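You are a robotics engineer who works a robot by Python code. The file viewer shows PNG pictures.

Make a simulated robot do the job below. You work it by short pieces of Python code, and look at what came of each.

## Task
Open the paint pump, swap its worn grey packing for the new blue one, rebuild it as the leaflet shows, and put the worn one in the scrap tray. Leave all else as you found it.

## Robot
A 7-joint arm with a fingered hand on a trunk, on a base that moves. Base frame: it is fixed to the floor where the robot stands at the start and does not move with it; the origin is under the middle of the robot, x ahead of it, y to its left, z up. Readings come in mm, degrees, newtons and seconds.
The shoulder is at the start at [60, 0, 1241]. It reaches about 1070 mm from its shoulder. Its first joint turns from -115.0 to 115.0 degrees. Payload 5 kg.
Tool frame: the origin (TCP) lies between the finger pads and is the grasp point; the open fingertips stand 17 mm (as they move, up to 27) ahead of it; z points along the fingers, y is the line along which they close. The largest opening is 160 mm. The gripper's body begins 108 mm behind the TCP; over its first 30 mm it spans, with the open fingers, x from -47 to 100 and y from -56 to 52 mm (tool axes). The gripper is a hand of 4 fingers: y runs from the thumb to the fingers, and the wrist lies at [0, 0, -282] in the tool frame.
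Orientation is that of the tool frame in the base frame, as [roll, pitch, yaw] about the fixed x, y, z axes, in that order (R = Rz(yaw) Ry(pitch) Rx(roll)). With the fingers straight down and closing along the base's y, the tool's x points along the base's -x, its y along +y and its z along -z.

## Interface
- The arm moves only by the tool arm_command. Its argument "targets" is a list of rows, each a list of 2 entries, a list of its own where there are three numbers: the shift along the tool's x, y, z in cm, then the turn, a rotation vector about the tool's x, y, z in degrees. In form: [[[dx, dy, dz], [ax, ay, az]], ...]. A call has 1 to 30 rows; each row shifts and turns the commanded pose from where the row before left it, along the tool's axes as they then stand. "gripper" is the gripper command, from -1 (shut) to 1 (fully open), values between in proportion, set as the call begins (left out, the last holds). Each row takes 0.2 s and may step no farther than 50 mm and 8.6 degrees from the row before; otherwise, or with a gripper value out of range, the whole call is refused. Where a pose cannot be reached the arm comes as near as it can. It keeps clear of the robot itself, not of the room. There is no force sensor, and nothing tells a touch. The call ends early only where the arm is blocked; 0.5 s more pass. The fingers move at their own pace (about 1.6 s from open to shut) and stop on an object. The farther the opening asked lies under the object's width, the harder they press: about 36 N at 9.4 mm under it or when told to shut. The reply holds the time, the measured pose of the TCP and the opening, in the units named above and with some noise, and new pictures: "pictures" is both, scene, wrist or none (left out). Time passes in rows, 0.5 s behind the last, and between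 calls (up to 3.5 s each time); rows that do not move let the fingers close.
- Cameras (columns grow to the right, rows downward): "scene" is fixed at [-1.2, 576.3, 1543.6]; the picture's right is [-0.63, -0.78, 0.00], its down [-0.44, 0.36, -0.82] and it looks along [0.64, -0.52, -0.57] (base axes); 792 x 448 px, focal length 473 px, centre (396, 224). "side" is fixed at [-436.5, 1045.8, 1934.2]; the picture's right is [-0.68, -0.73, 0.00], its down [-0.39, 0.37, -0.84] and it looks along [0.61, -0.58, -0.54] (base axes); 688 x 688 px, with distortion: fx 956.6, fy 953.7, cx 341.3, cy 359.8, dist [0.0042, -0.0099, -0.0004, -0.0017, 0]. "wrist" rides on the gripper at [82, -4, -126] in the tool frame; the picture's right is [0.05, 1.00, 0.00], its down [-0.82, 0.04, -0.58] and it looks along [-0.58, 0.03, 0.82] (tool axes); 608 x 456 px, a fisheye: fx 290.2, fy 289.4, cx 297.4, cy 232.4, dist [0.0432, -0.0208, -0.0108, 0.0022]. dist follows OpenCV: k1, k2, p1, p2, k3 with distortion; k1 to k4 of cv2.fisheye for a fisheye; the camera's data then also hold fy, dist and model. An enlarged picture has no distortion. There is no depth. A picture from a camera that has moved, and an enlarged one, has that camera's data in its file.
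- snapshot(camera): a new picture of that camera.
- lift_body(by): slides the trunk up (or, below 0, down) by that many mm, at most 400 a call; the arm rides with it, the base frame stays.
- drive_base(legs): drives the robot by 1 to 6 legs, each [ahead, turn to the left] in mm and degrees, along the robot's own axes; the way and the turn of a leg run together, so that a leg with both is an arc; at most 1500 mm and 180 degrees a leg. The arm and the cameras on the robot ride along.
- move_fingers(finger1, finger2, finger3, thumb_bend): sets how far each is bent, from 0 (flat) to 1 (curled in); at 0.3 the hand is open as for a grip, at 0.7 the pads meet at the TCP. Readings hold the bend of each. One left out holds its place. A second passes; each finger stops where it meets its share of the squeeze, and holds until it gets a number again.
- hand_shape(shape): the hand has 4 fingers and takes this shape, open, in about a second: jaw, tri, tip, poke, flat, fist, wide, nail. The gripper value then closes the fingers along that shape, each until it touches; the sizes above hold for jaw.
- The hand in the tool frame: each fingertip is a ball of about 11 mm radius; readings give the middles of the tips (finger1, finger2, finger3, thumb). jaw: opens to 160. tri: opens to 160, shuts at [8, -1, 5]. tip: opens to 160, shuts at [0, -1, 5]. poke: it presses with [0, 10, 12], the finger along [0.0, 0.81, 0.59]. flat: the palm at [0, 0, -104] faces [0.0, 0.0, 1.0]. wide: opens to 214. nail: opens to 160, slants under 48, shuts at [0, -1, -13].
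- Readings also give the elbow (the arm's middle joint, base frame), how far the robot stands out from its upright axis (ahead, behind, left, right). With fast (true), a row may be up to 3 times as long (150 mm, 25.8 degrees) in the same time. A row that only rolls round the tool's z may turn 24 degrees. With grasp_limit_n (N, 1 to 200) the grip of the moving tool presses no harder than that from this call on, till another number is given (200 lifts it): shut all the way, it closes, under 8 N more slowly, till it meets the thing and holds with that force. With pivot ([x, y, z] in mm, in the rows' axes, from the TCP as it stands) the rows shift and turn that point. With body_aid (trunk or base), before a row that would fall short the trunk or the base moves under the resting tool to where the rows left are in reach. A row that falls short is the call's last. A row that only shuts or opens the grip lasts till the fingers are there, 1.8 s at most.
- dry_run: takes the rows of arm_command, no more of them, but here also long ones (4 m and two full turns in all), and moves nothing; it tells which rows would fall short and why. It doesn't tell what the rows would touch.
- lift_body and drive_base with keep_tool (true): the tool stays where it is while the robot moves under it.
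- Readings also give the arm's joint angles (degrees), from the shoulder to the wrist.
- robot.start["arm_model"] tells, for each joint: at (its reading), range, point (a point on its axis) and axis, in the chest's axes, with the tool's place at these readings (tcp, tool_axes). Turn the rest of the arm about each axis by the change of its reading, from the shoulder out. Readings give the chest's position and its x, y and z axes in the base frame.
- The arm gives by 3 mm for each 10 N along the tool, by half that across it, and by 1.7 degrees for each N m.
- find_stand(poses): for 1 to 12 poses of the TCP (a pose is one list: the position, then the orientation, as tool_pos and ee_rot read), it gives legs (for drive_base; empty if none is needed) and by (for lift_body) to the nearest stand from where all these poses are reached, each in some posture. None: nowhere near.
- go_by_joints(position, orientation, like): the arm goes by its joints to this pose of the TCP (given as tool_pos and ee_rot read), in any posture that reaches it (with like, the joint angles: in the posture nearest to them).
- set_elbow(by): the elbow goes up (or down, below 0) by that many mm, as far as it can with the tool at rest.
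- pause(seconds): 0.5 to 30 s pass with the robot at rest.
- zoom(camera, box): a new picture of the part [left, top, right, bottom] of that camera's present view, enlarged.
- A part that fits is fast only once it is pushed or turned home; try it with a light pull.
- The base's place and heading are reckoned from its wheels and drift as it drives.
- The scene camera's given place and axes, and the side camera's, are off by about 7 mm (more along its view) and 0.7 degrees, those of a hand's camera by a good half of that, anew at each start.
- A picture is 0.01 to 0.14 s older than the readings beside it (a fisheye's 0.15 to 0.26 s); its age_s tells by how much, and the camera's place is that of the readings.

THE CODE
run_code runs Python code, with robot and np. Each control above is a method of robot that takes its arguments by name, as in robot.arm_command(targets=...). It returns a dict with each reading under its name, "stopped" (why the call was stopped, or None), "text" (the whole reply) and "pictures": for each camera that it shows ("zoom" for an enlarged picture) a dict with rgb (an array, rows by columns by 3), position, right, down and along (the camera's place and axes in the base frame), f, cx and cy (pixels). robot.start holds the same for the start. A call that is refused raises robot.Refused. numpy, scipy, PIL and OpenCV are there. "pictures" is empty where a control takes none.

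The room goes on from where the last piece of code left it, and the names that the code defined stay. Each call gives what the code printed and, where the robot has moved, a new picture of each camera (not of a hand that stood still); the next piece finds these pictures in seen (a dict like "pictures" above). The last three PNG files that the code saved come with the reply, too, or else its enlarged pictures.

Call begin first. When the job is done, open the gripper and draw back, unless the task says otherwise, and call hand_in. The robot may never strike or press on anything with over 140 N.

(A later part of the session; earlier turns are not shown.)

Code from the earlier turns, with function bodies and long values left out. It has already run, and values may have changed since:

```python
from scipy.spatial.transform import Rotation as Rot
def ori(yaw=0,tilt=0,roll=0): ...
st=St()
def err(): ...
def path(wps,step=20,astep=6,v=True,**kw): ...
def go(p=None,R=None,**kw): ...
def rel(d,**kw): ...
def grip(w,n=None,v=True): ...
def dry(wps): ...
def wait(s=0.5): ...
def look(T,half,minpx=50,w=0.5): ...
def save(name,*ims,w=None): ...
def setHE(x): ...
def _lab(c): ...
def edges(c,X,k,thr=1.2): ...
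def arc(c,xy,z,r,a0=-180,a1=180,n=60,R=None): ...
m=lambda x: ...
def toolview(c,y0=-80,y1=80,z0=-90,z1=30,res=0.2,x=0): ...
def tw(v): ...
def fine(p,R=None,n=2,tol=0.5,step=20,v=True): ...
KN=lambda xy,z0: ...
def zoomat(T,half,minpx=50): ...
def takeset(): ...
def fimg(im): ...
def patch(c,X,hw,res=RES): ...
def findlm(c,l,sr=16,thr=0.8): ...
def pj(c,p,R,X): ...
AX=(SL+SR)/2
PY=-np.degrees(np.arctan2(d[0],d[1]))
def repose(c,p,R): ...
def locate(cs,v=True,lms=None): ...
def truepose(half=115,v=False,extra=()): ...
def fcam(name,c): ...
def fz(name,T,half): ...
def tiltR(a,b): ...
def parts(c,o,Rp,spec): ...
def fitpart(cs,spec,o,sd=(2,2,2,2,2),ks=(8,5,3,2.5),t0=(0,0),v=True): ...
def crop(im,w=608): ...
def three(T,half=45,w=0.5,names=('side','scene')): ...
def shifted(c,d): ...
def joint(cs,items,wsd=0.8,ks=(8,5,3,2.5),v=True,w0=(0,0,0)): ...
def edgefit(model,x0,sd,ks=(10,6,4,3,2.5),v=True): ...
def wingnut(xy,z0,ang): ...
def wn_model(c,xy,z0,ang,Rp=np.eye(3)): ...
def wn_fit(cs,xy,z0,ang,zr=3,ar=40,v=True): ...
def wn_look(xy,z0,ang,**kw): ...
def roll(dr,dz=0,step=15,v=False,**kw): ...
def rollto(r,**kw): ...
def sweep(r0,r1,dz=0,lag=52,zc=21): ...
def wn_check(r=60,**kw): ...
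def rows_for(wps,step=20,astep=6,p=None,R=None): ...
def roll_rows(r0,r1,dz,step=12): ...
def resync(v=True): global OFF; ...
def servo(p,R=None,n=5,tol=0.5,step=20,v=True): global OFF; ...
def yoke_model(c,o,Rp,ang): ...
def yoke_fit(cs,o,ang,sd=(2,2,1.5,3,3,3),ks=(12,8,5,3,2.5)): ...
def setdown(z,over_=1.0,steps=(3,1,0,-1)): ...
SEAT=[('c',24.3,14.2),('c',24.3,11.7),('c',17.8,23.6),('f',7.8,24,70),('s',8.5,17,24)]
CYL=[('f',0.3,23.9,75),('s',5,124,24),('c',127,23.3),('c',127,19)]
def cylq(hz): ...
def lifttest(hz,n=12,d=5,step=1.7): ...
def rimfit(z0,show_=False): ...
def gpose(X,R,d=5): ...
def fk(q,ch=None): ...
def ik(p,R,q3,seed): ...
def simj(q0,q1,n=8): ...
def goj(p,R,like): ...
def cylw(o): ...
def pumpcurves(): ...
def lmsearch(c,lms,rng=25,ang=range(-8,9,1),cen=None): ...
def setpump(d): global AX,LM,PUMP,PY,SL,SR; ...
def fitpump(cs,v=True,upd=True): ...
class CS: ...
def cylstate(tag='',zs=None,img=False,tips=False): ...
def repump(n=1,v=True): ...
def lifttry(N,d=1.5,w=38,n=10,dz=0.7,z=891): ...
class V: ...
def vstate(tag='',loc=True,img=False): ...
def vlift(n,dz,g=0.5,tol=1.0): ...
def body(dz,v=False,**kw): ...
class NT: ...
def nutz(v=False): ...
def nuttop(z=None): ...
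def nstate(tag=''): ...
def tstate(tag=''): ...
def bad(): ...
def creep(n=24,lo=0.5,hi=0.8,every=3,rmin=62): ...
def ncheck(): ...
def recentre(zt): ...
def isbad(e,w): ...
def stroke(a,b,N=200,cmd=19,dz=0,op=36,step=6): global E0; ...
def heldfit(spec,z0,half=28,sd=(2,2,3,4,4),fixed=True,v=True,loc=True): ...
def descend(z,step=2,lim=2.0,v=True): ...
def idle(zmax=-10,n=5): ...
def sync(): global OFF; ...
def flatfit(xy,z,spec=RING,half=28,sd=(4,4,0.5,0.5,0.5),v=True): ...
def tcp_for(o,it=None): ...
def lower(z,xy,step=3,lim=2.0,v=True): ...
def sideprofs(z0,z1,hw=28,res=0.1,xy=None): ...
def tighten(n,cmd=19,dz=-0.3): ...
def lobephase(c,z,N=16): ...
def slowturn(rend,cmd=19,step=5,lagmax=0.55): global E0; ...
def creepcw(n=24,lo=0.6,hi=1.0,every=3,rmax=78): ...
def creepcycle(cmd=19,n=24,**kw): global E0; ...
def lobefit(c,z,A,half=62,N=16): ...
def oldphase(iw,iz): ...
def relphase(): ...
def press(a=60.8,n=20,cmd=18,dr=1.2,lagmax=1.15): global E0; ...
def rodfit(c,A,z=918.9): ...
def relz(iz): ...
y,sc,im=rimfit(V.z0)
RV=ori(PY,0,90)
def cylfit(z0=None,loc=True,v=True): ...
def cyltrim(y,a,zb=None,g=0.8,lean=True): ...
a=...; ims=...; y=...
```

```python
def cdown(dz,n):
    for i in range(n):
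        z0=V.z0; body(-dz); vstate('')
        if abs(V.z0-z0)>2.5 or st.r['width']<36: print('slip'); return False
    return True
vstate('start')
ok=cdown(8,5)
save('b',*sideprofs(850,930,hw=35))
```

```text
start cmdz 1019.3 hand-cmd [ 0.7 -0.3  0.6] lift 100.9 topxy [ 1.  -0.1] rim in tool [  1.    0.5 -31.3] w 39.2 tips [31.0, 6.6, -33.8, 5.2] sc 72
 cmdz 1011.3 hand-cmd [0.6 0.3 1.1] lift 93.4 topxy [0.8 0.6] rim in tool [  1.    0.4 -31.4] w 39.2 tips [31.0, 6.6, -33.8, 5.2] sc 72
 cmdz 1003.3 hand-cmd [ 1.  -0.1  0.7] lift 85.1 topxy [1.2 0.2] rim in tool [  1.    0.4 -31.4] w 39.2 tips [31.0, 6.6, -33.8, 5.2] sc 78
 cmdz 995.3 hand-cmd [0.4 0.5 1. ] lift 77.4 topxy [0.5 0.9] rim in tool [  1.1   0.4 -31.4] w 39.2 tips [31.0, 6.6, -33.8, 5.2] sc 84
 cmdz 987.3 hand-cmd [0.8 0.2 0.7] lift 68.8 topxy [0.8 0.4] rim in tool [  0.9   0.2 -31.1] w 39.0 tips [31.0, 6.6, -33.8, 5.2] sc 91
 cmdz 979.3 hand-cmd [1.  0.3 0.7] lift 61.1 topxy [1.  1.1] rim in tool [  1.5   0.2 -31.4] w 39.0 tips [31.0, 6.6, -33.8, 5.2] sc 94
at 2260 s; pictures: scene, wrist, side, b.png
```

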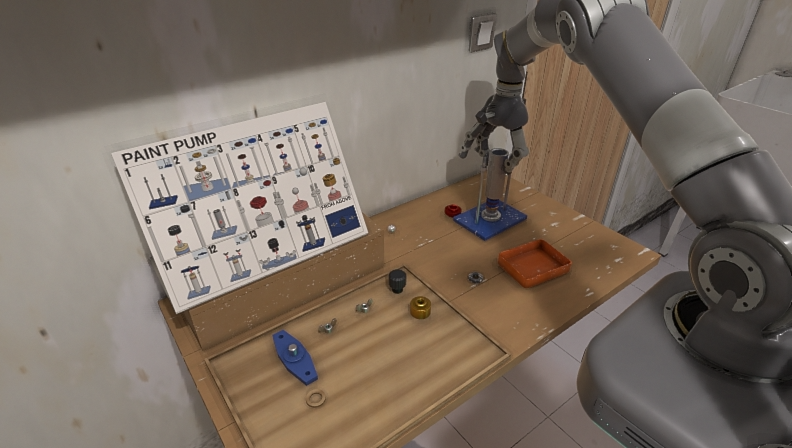

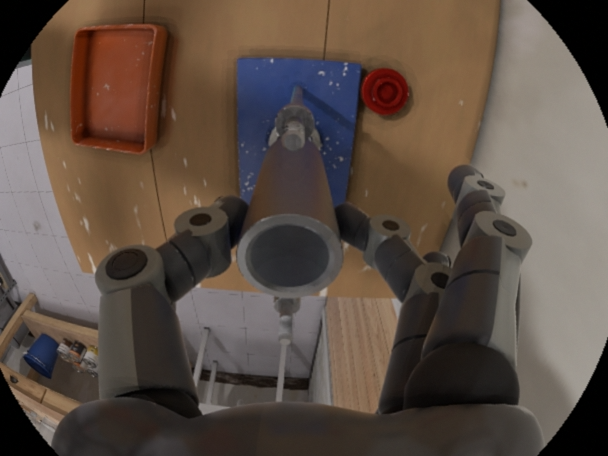

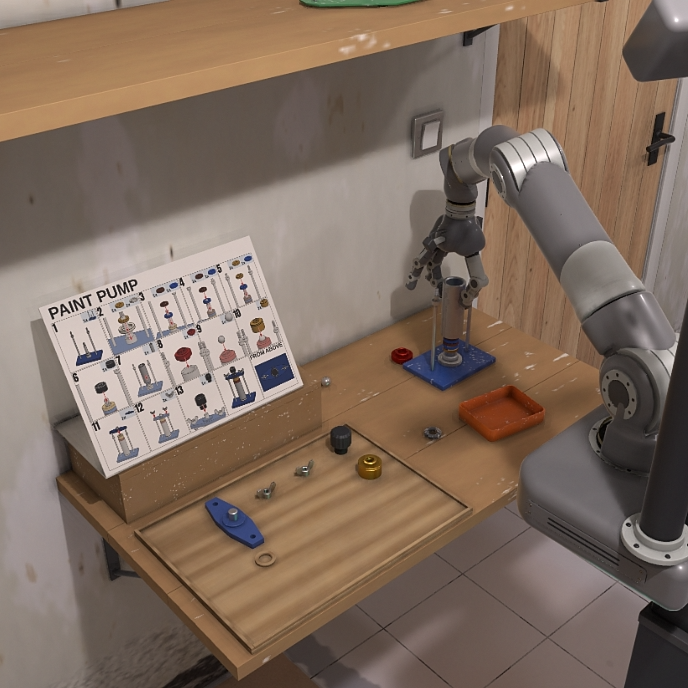

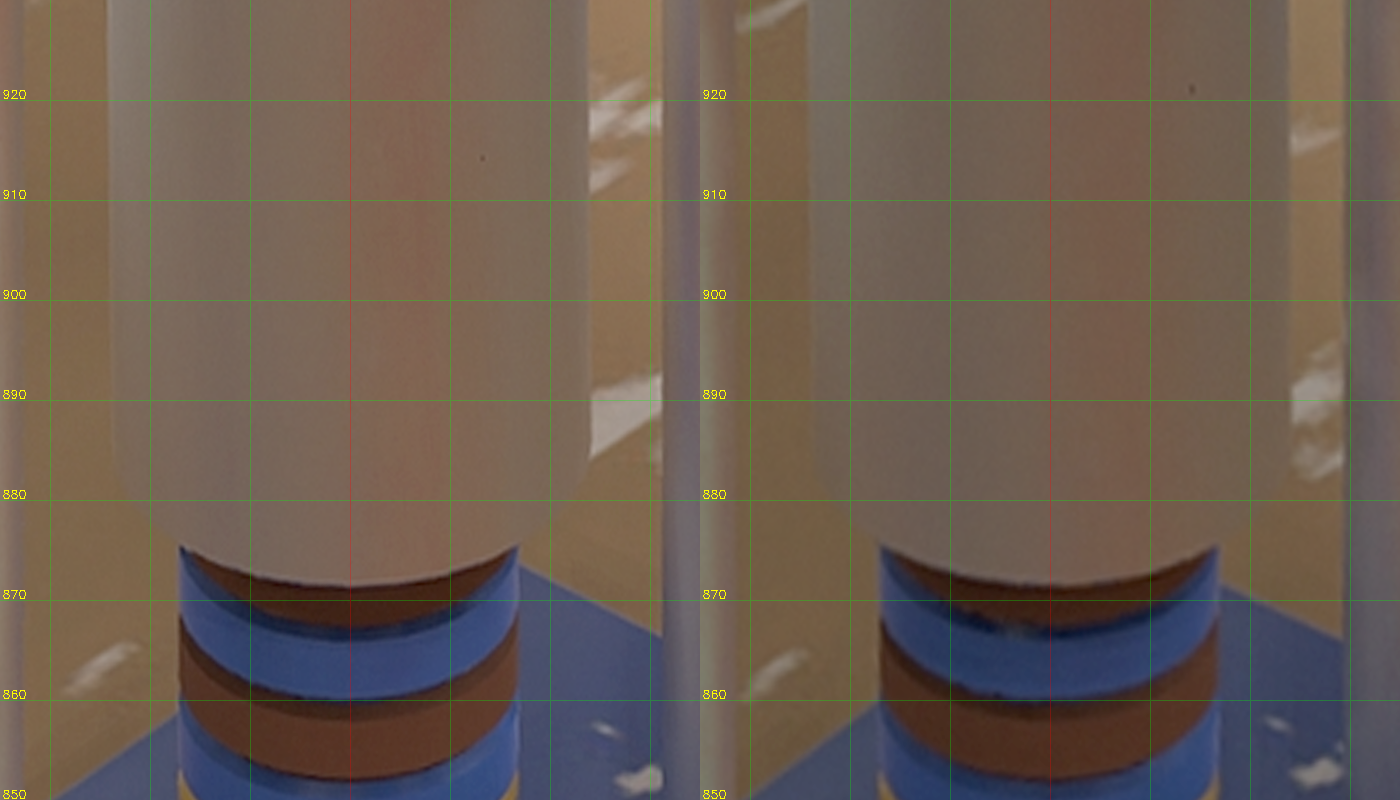

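```python
rel([-0.5,-0.6,0],v=False)
ok=cdown(10,5)
if ok:
    ok=cdown(4,2)
save('b',*sideprofs(805,865,hw=35))
```

```text
cmdz 969.2 hand-cmd [1.2 0.1 1.4] lift 51.4 topxy [ 0.5 -0.4] rim in tool [  0.8   0.2 -31. ] w 38.8 tips [31.0, 6.6, -33.8, 5.2] sc 95
 cmdz 959.2 hand-cmd [ 0.9 -0.4  1.3] lift 41.2 topxy [ 0.1 -0.9] rim in tool [  0.8   0.1 -30.9] w 38.8 tips [31.0, 6.6, -33.8, 5.2] sc 103
 cmdz 949.2 hand-cmd [0.8 0.2 1.1] lift 29.3 topxy [-0.6 -0.1] rim in tool [  1.   -0.6 -29.2] w 37.2 tips [30.2, 5.2, -32.4, 4.7] sc 107
 cmdz 939.2 hand-cmd [0.6 0.4 0.7] lift 17.1 topxy [-0.4  0.1] rim in tool [  0.8  -0.2 -27.4] w 36.7 tips [28.6, 5.6, -30.3, 4.2] sc 104
 cmdz 929.2 hand-cmd [1.  0.3 0.9] lift 5.3 topxy [ 0.2 -1.7] rim in tool [ -0.9   0.1 -25.5] w 36.4 tips [28.6, 5.6, -30.3, 4.2] sc 77
 cmdz 925.2 hand-cmd [0.9 0.1 1. ] lift 1.3 topxy [ 0.2 -1.7] rim in tool [ -0.7   0.2 -25.5] w 36.4 tips [28.6, 5.6, -30.3, 4.2] sc 78
 cmdz 921.2 hand-cmd [0.9 0.1 3.1] lift 0.4 topxy [ 0.2 -1.4] rim in tool [ -0.4   0.3 -26.4] w 36.2 tips [28.6, 5.6, -30.3, 4.2] sc 79
at 2274 s; pictures: scene, wrist, side, b.png
```

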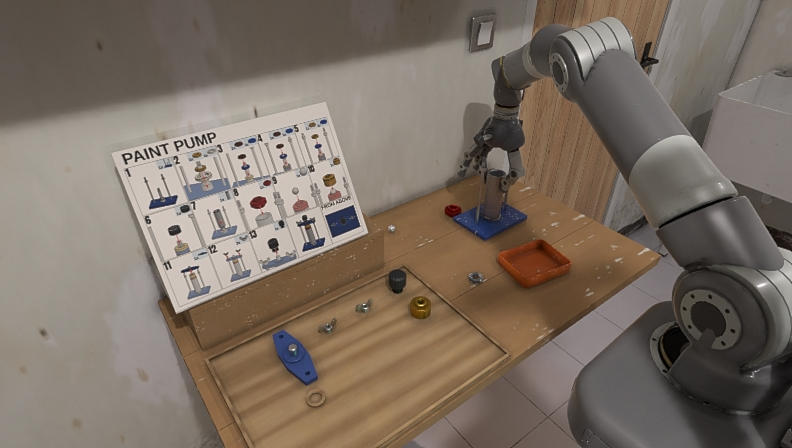

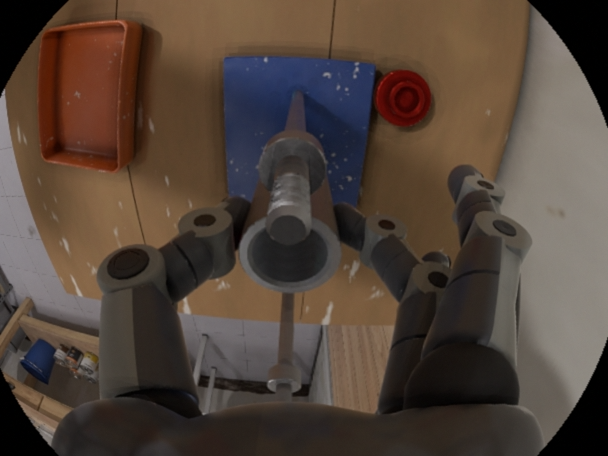

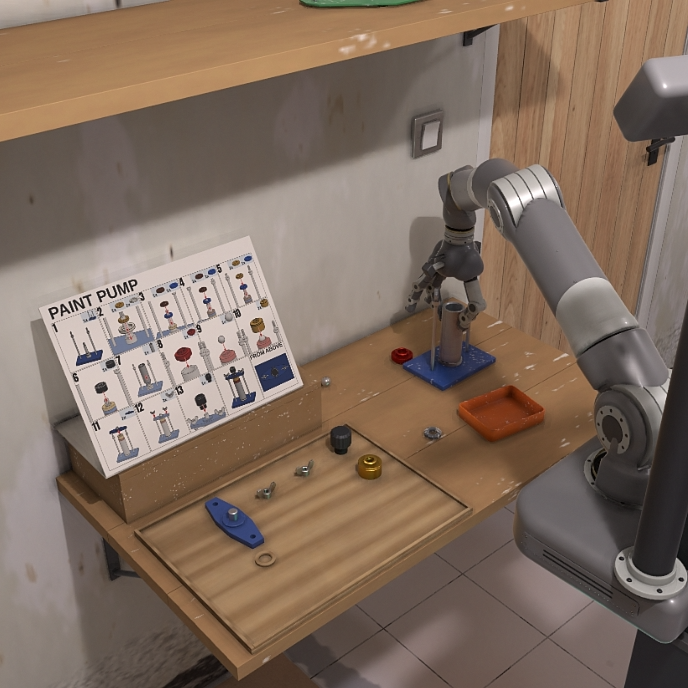

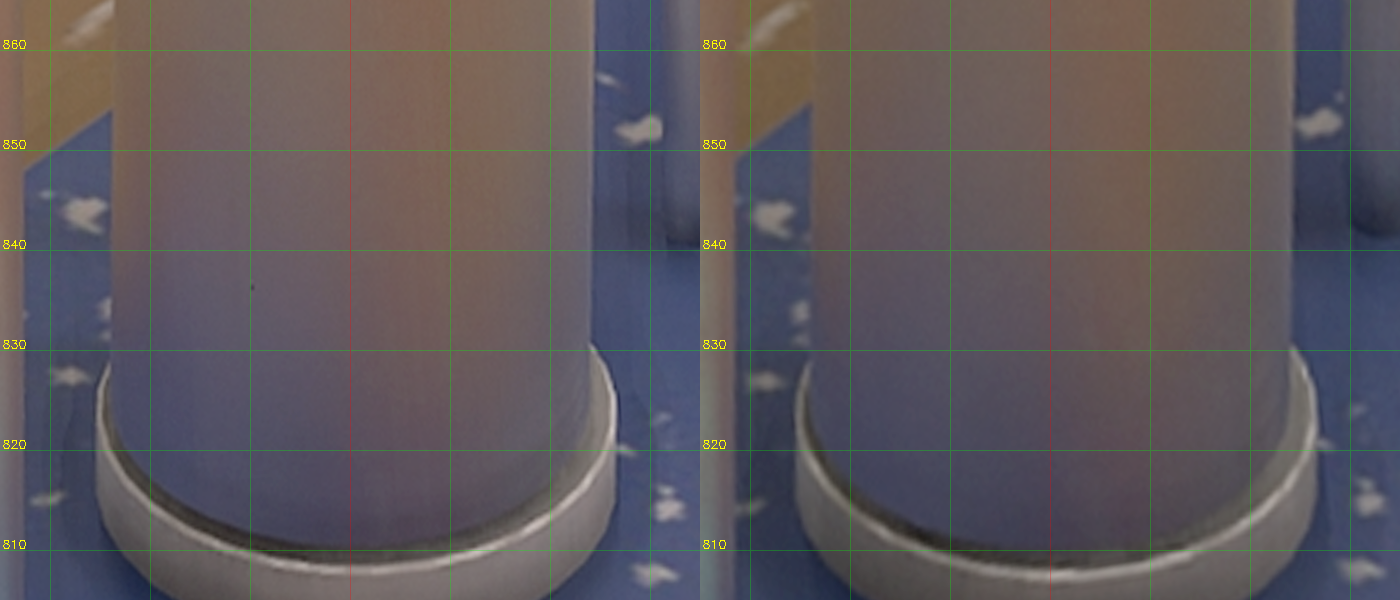

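```python
body(1.5); grip(66,8); wait(0.5)
body(96.5); sync(); print(st.r['trunk travel left (down, up)'])
go([*AX,1020],RV,step=8)
rollto(65)
q,Q,cs=truepose(extra=[((*AX,950),36)])
cs=[cs[1],fz('side',np.r_[AX,890],80),fz('scene',np.r_[AX,890],80)]
w0,ys,ims=joint(cs,[(CYL,np.r_[AX,823.3],(2,2,1.5,1,1))],wsd=0.3,ks=(12,8,5,3),v=False); print(np.round(ys[0]-[*AX,0,0,0],2)); save('a',*ims)
y,it,ims=flatfit((770,-262),800.5,spec=SEAT,half=36); save('b',*ims)
```

```text
grip 66 -> 65.0 [[0.1, 43.8, 6.5], [0.1, -45.5, 4.7]] [-0.15 -2.07  0.95]
[-855.0, 135.0]
 pos [ 682.4 -319.1 1020.3] e [-0.53 -0.12  0.28] a [ 0.2 -0.2  0. ] w 65.0 q [16, 54, -21, 65, -2, 75, -57] elb [381, -106, 1440] 
[  0.19  -0.43 822.71  -0.06  -0.02]
part [ 770.7 -261.1  800.5   -0.1   -0. ] in tool [ 17.8 104.5 219. ] wrist off [ 0.4 -0.   0.3] w 65.0
at 2281 s; pictures: scene, wrist, side, a.png, b.png
```

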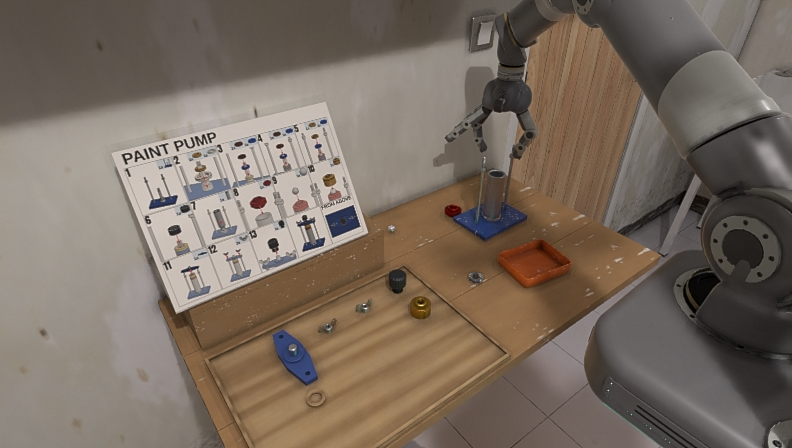

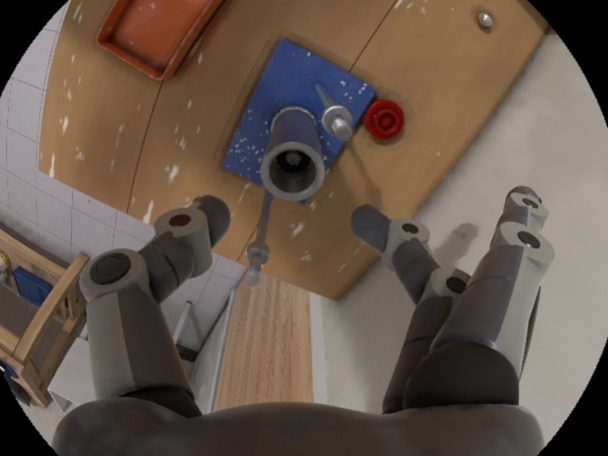

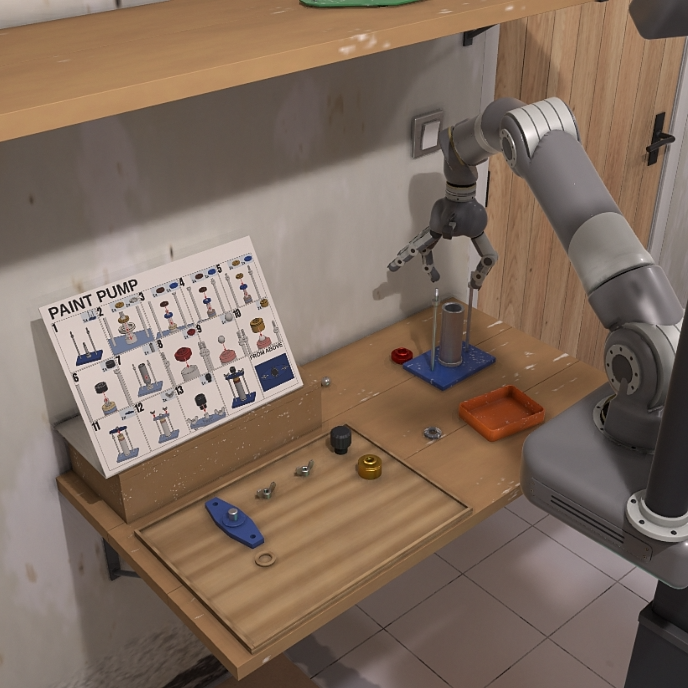

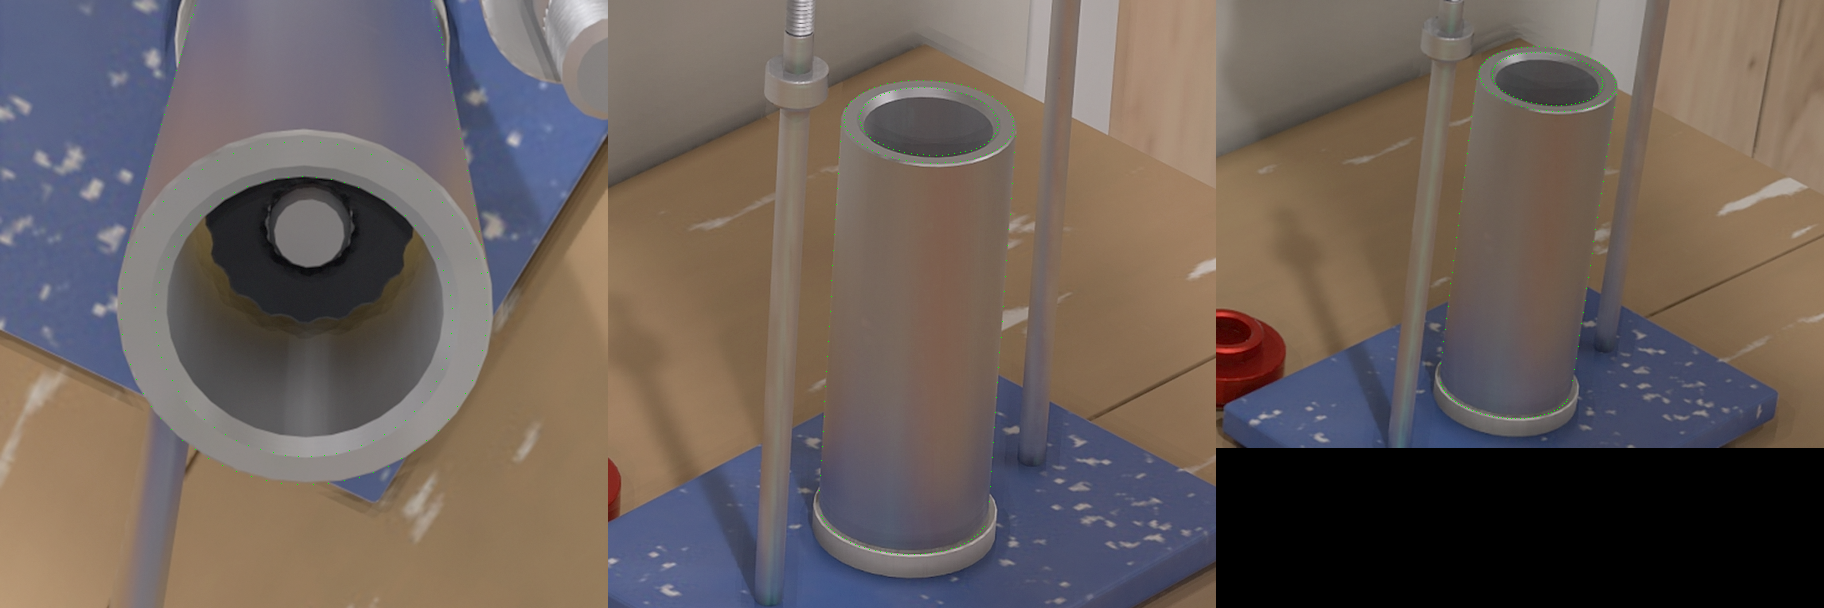

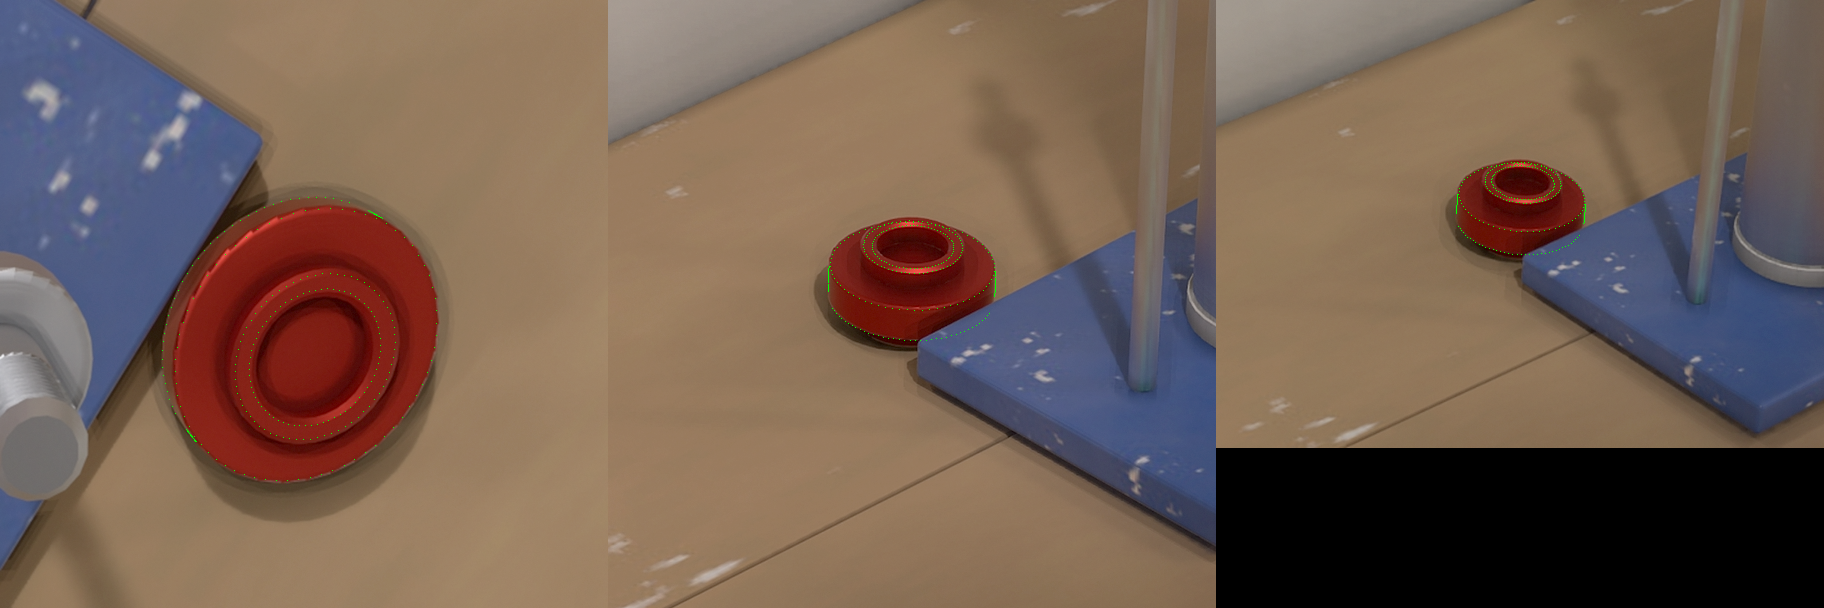

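```python
go([*AX,1050],step=10); rollto(160)
st.r=robot.hand_shape(shape='nail'); grip(42,5)
SE=np.array([770.7,-261.1]); R160=st.R.copy()
dry([([*SE,1050],None),([*SE,818],None)])
go([*SE,1050],step=15); go([*SE,920],step=15)
y,it,ims=flatfit(SE,800.5,spec=SEAT,half=36); save('b',*ims)
```

```text
pos [ 684.6 -318.8 1050.6] e [1.67 0.18 0.58] a [-0.13  0.05 -0.1 ] w 65.0 q [19, 52, -16, 63, -9, 78, -80] elb [369, -116, 1454] 
grip 42 -> 43.4 [[0.0, 28.9, -11.1], [0.2, -34.8, -13.8]] [-0.53  1.18  0.08]
every row is in reach
fingertips at the last pose, as now bent (base frame): [[838.0, -368.0, 832.0], [780.0, -288.0, 830.0], [781.0, -385.0, 830.0], [759.0, -228.0, 832.0]]
 pos [ 770.2 -258.7 1049.1] e [-0.5   2.38 -0.92] a [-0.16  0.16  0.1 ] w 40.8 q [8, 67, -37, 39, 5, 96, 11] elb [420, -75, 1366] 
 pos [ 769.8 -261.   920.4] e [-0.9   0.08  0.38] a [-0.03  0.09  0.  ] w 40.8 q [8, 76, -35, 41, 13, 83, 15] elb [437, -79, 1307] 
part [ 770.4 -261.   800.8   -0.3   -0.1] in tool [ -1.6   0.2 118.7] wrist off [ 1.7  0.7 -0.4] w 40.8
at 2293 s; pictures: scene, wrist, side, b.png
```

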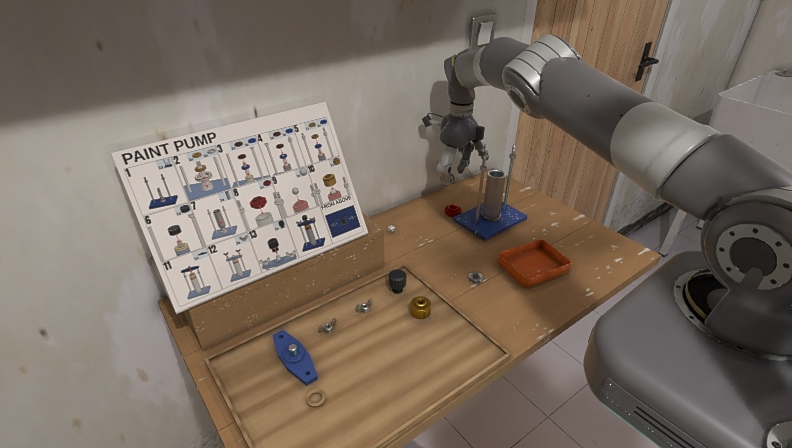

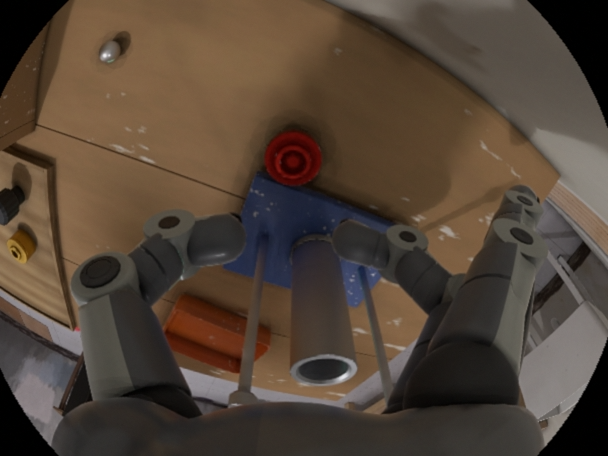

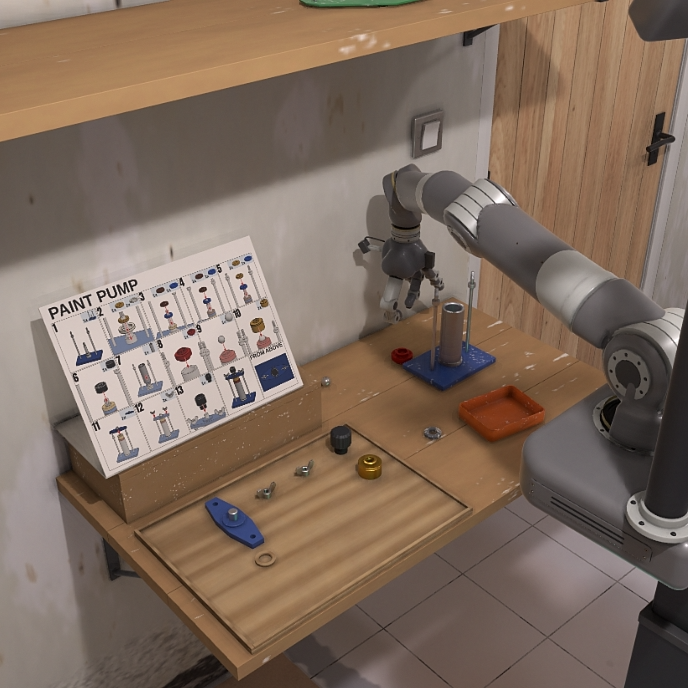

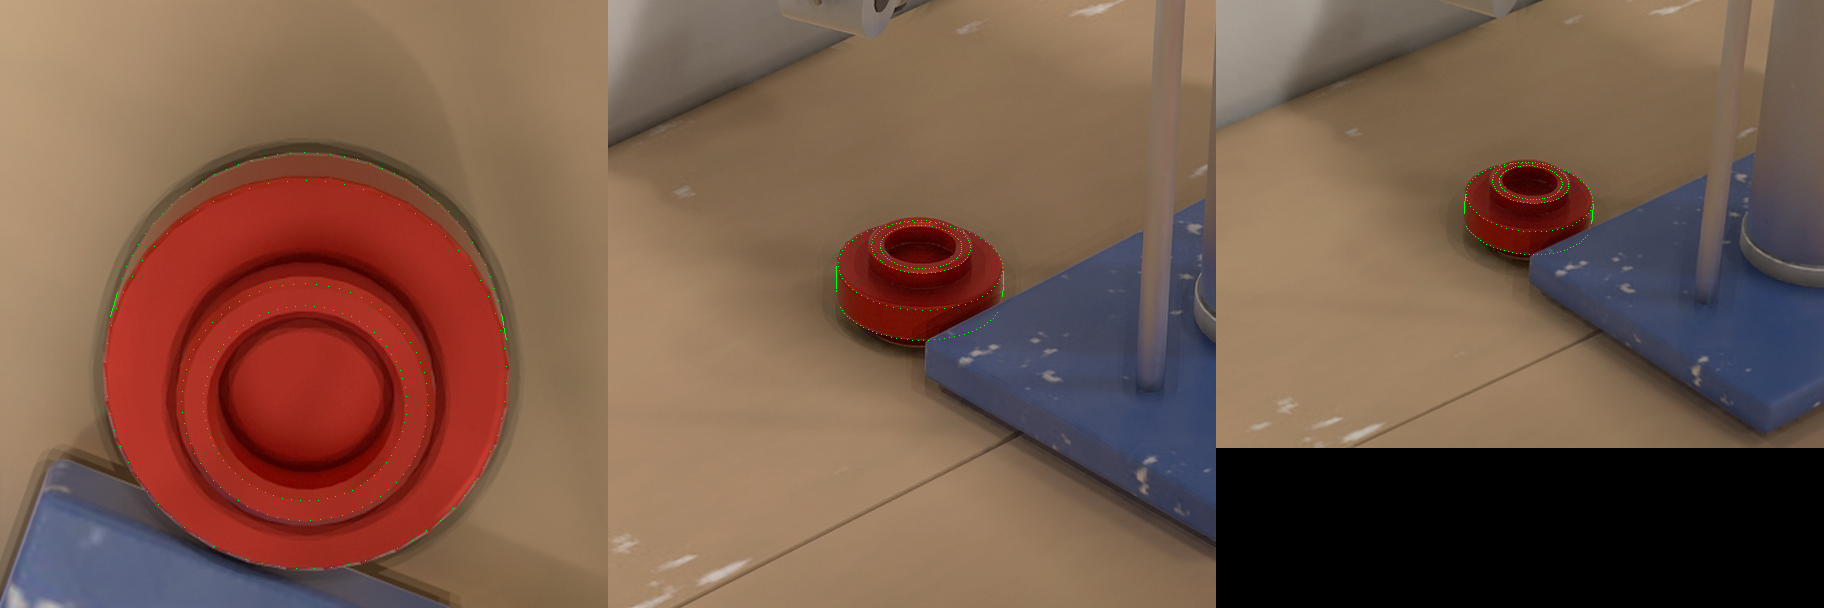

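```python
rel(st.R@[-1.4,1.5,0]+[0,0,-80],step=12)
y,it,ims=flatfit(SE,800.5,spec=SEAT,half=36)
rel(st.R@[it[0]*0.8,(it[1]+1.8)*0.8,it[2]-23],step=6)
y,it,ims=flatfit(SE,800.5,spec=SEAT,half=36)
rel(st.R@[it[0]*0.8,(it[1]+1.8)*0.8,it[2]-19.3],step=2)
y,it,ims=flatfit(SE,800.5,spec=SEAT,half=36); save('b',*ims); print(st.r['fingertips'])
```

```text
pos [ 768.4 -262.7  840.4] e [-1.45  0.25  0.38] a [ 0. -0.  0.] w 40.8 q [10, 84, -34, 36, 15, 78, 18] elb [438, -90, 1255] 
part [ 770.2 -261.   800.7   -0.1    0.1] in tool [ 0.9 -1.1 39.1] wrist off [ 0.8  0.4 -0.7] w 40.8
 pos [ 770.9 -263.5  824.6] e [ 0.22 -0.3   0.68] a [-0.09 -0.03  0.  ] w 40.8 q [11, 86, -34, 33, 15, 78, 19] elb [437, -98, 1234] 
part [ 771.2 -260.7  800.9   -0.3   -0.3] in tool [ 0.1 -2.7 23. ] wrist off [ 0.9  0.1 -0.8] w 40.8
 pos [ 770.3 -261.2  819.3] e [-0.25  1.31 -0.92] a [-0.09 -0.03  0.  ] w 40.8 q [11, 87, -33, 33, 15, 78, 19] elb [435, -95, 1232] 
part [ 770.9 -260.2  800.9   -0.2   -0.3] in tool [-0.6 -1.3 18.2] wrist off [ 1.5 -0.1 -0.2] w 40.8
[[30.1, 122.7, -14.6], [-0.3, 31.2, -11.1], [-29.7, 125.4, -15.4], [0.5, -34.3, -14.0]]
at 2298 s; pictures: scene, wrist, side, b.png
```

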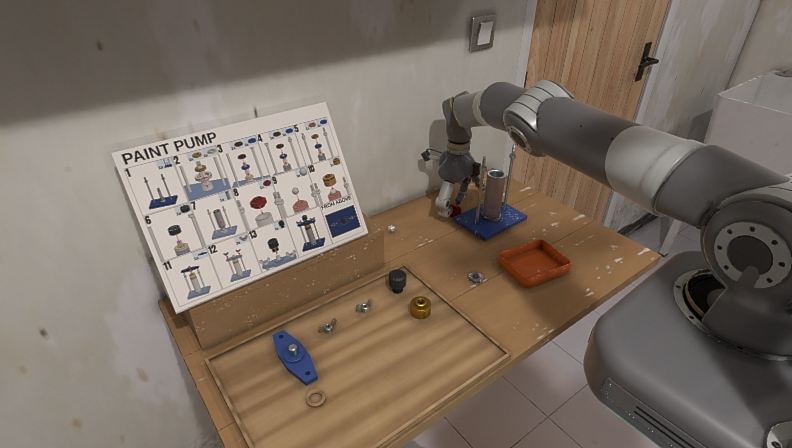

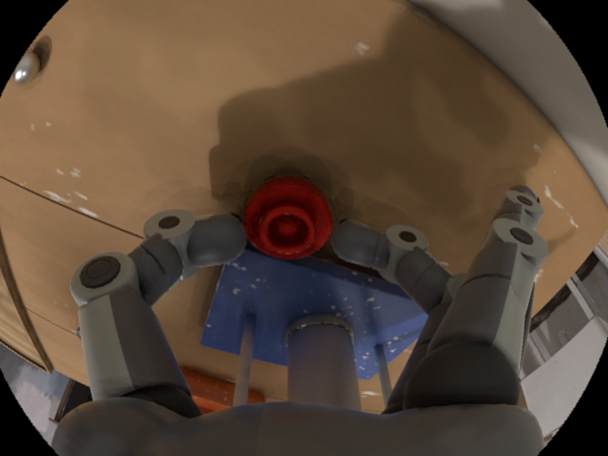

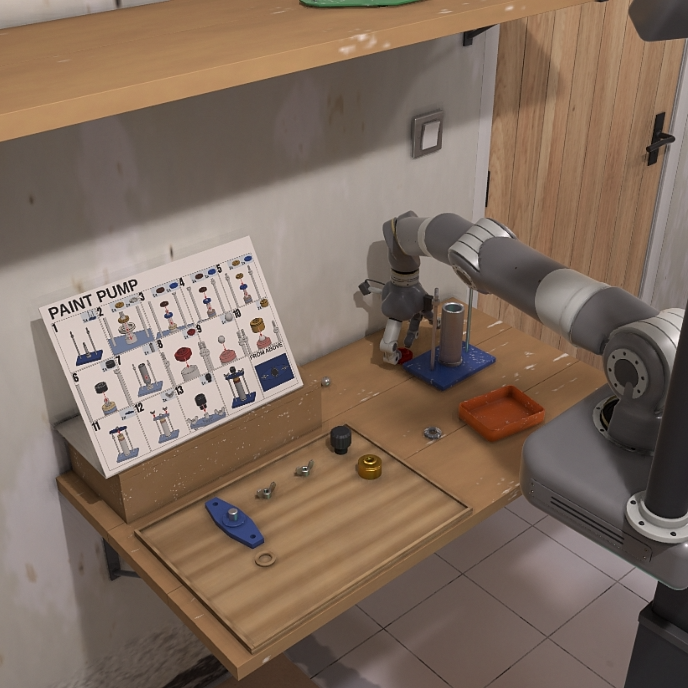

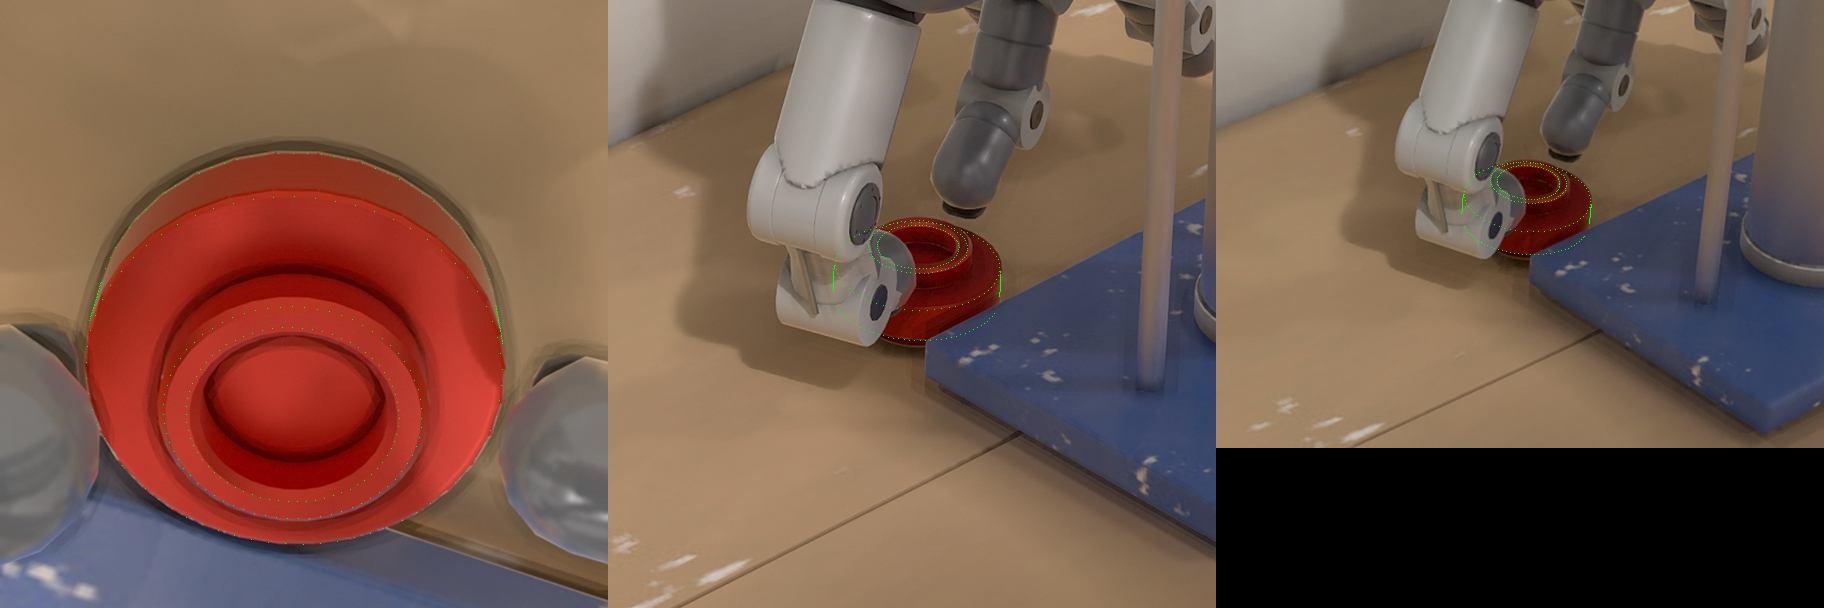

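```python
rel(st.R@[-0.4,0.2,-1.7],v=False); wait(0.5)
grip(29,5); 
y,it,ims=flatfit(SE,800.5,spec=SEAT,half=36)
if it[2]>19.9: rel([0,0,-(it[2]-19.4)],v=False)
grip(6,5); wait(1.0); print(st.r['width'],st.r['fingertips'],err())
rel([0,0,16],step=4); print(st.r['width'],st.r['fingertips'])
y,it,ims=heldfit(SEAT,20,half=36,loc=False); save('b',*ims)
```

```text
grip 29 -> 29.2 [[-0.1, 23.9, -11.9], [-0.4, -28.2, -13.8]] [0.57 0.12 0.08]
part [ 771.9 -261.3  801.2   -0.1   -0.4] in tool [ 0.2 -1.9 20.2] wrist off [ 1.5 -0.4 -0.6] w 29.3
grip 6 -> 21.9 [[0.1, 21.2, -11.2], [-0.2, -23.9, -14.0]] [0.47 0.12 0.68]
21.7 [[30.4, 99.9, 1.8], [0.1, 21.2, -11.2], [-29.5, 103.5, -0.1], [-0.2, -23.9, -14.0]] (array([0.57, 0.12, 0.78]), array([-0.09, -0.03,  0.  ]))
 pos [ 769.8 -261.7  836.9] e [-0.43  1.12 -0.22] a [-0.19 -0.06  0.  ] w 21.7 q [10, 84, -33, 35, 15, 78, 18] elb [438, -91, 1248] 
21.7 [[30.4, 99.9, 1.8], [0.1, 21.2, -11.2], [-29.5, 103.5, -0.1], [-0.1, -24.8, -13.6]]
part [ 771.2 -260.9  818.2   -1.9   -2.5] in tool [ 0.8 -0.1 19.3] wrist off [0.5 0.4 0.2] w 21.7
at 2304 s; pictures: scene, wrist, side, b.png
```

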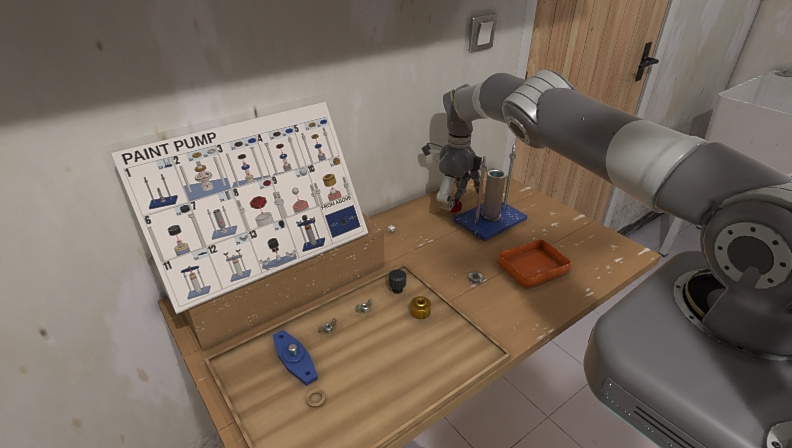

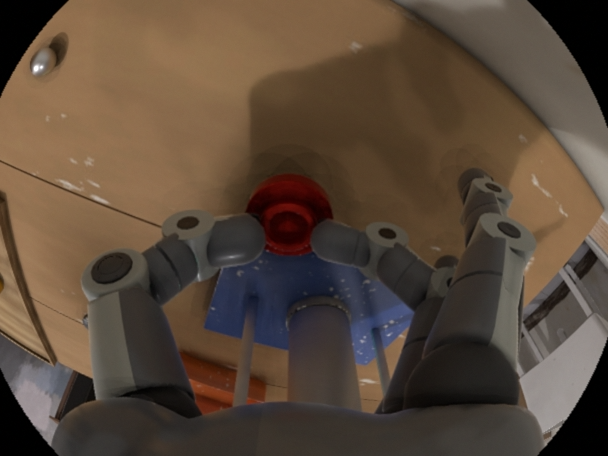

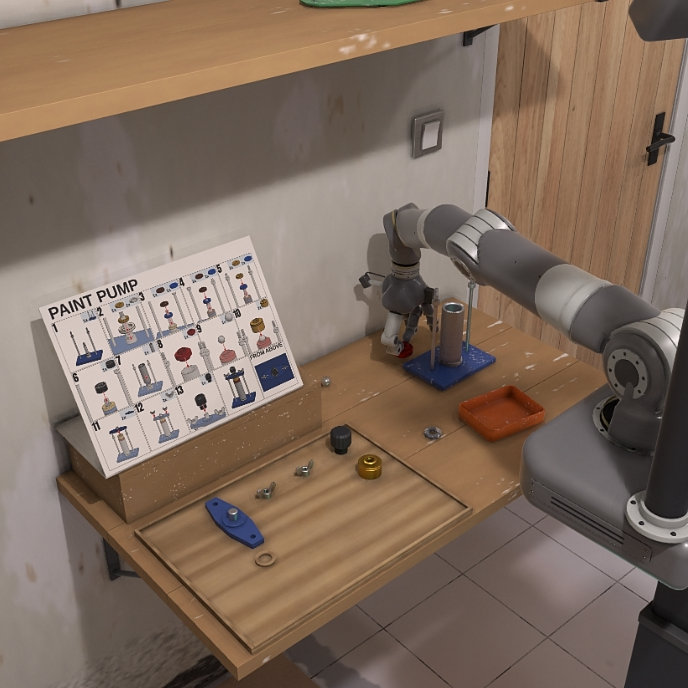

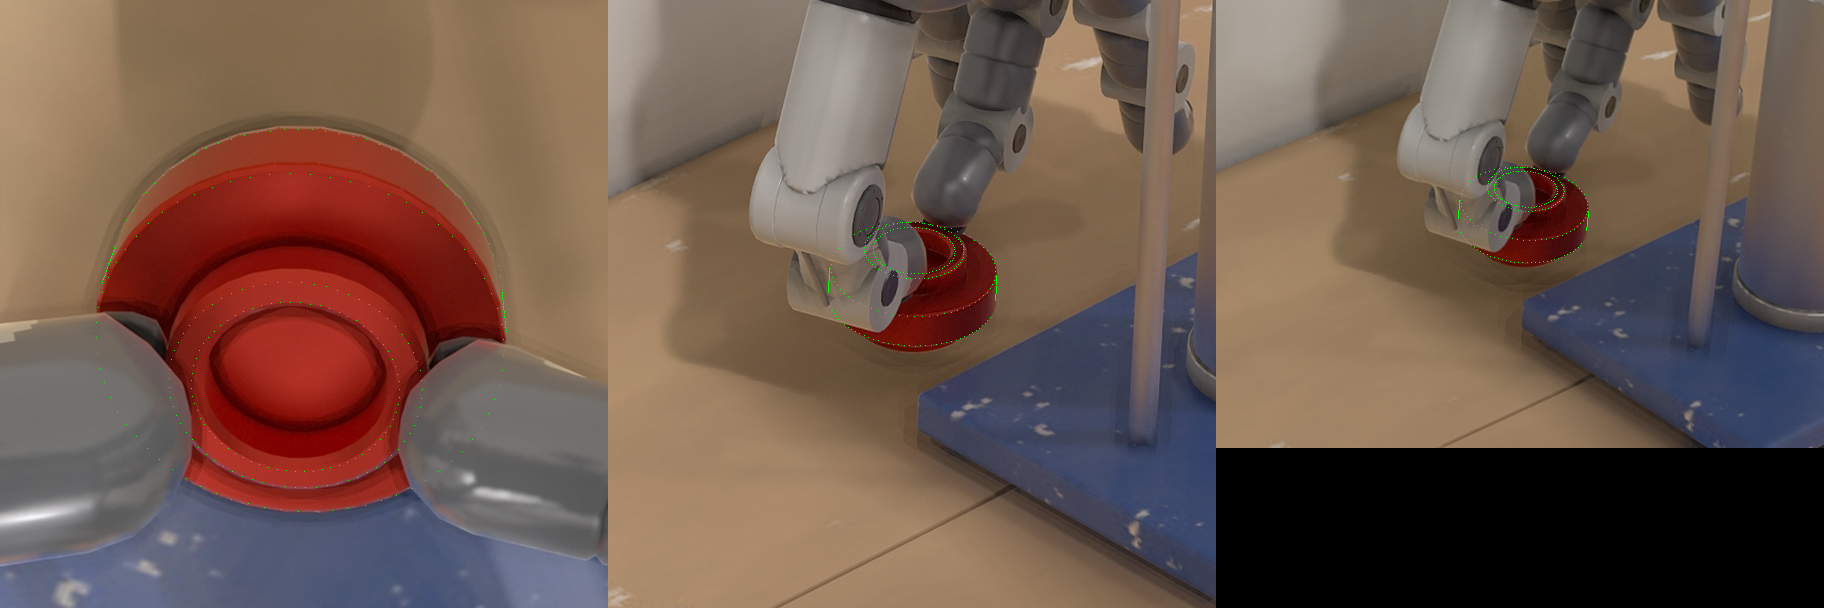

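```python
rel([0,0,20],step=6); wait(1.0)
y,it,ims=heldfit(SEAT,19.5,half=36,loc=False)
if it[2]<20.8 and st.r['width']>19.5:
    go([*SE,1048],step=12); go([*AX,1048],step=10); rollto(90,step=8)
    go([*AX,985],RV,step=8)
    y,it,ims=heldfit(SEAT,19.5,half=36)
save('b',*ims)
```

```text
pos [ 771.3 -262.5  857.1] e [ 1.07  0.32 -0.02] a [-0.19 -0.06  0.  ] w 20.6 q [10, 82, -34, 37, 14, 79, 18] elb [438, -86, 1263] 
part [ 772.1 -261.8  836.5   -0.4   -2.1] in tool [ 0.6  0.1 20.2] wrist off [ 0.3  0.7 -0.3] w 20.5
 pos [ 771.2 -260.9 1047.5] e [ 0.5   0.18 -0.52] a [-0.19 -0.06  0.  ] w 20.0 q [9, 68, -36, 38, 4, 96, 12] elb [422, -81, 1366] 
 pos [ 683.  -319.2 1048.3] e [ 0.07 -0.22  0.28] a [-0.06 -0.13  0.  ] w 20.0 q [8, 56, -38, 64, 9, 83, 4] elb [394, -72, 1433] 
 pos [ 683.7 -318.6  985.8] e [0.77 0.38 0.78] a [-0.1 -0.1 -0.1] w 20.0 q [16, 57, -21, 65, 0, 72, -56] elb [388, -110, 1424] 
part [ 683.2 -318.1  965.1    0.7   -1.7] in tool [ 0.2 -0.2 20.4] wrist off [-0.1 -0.3  0.3] w 20.0
at 2318 s; pictures: scene, wrist, side, b.png
```

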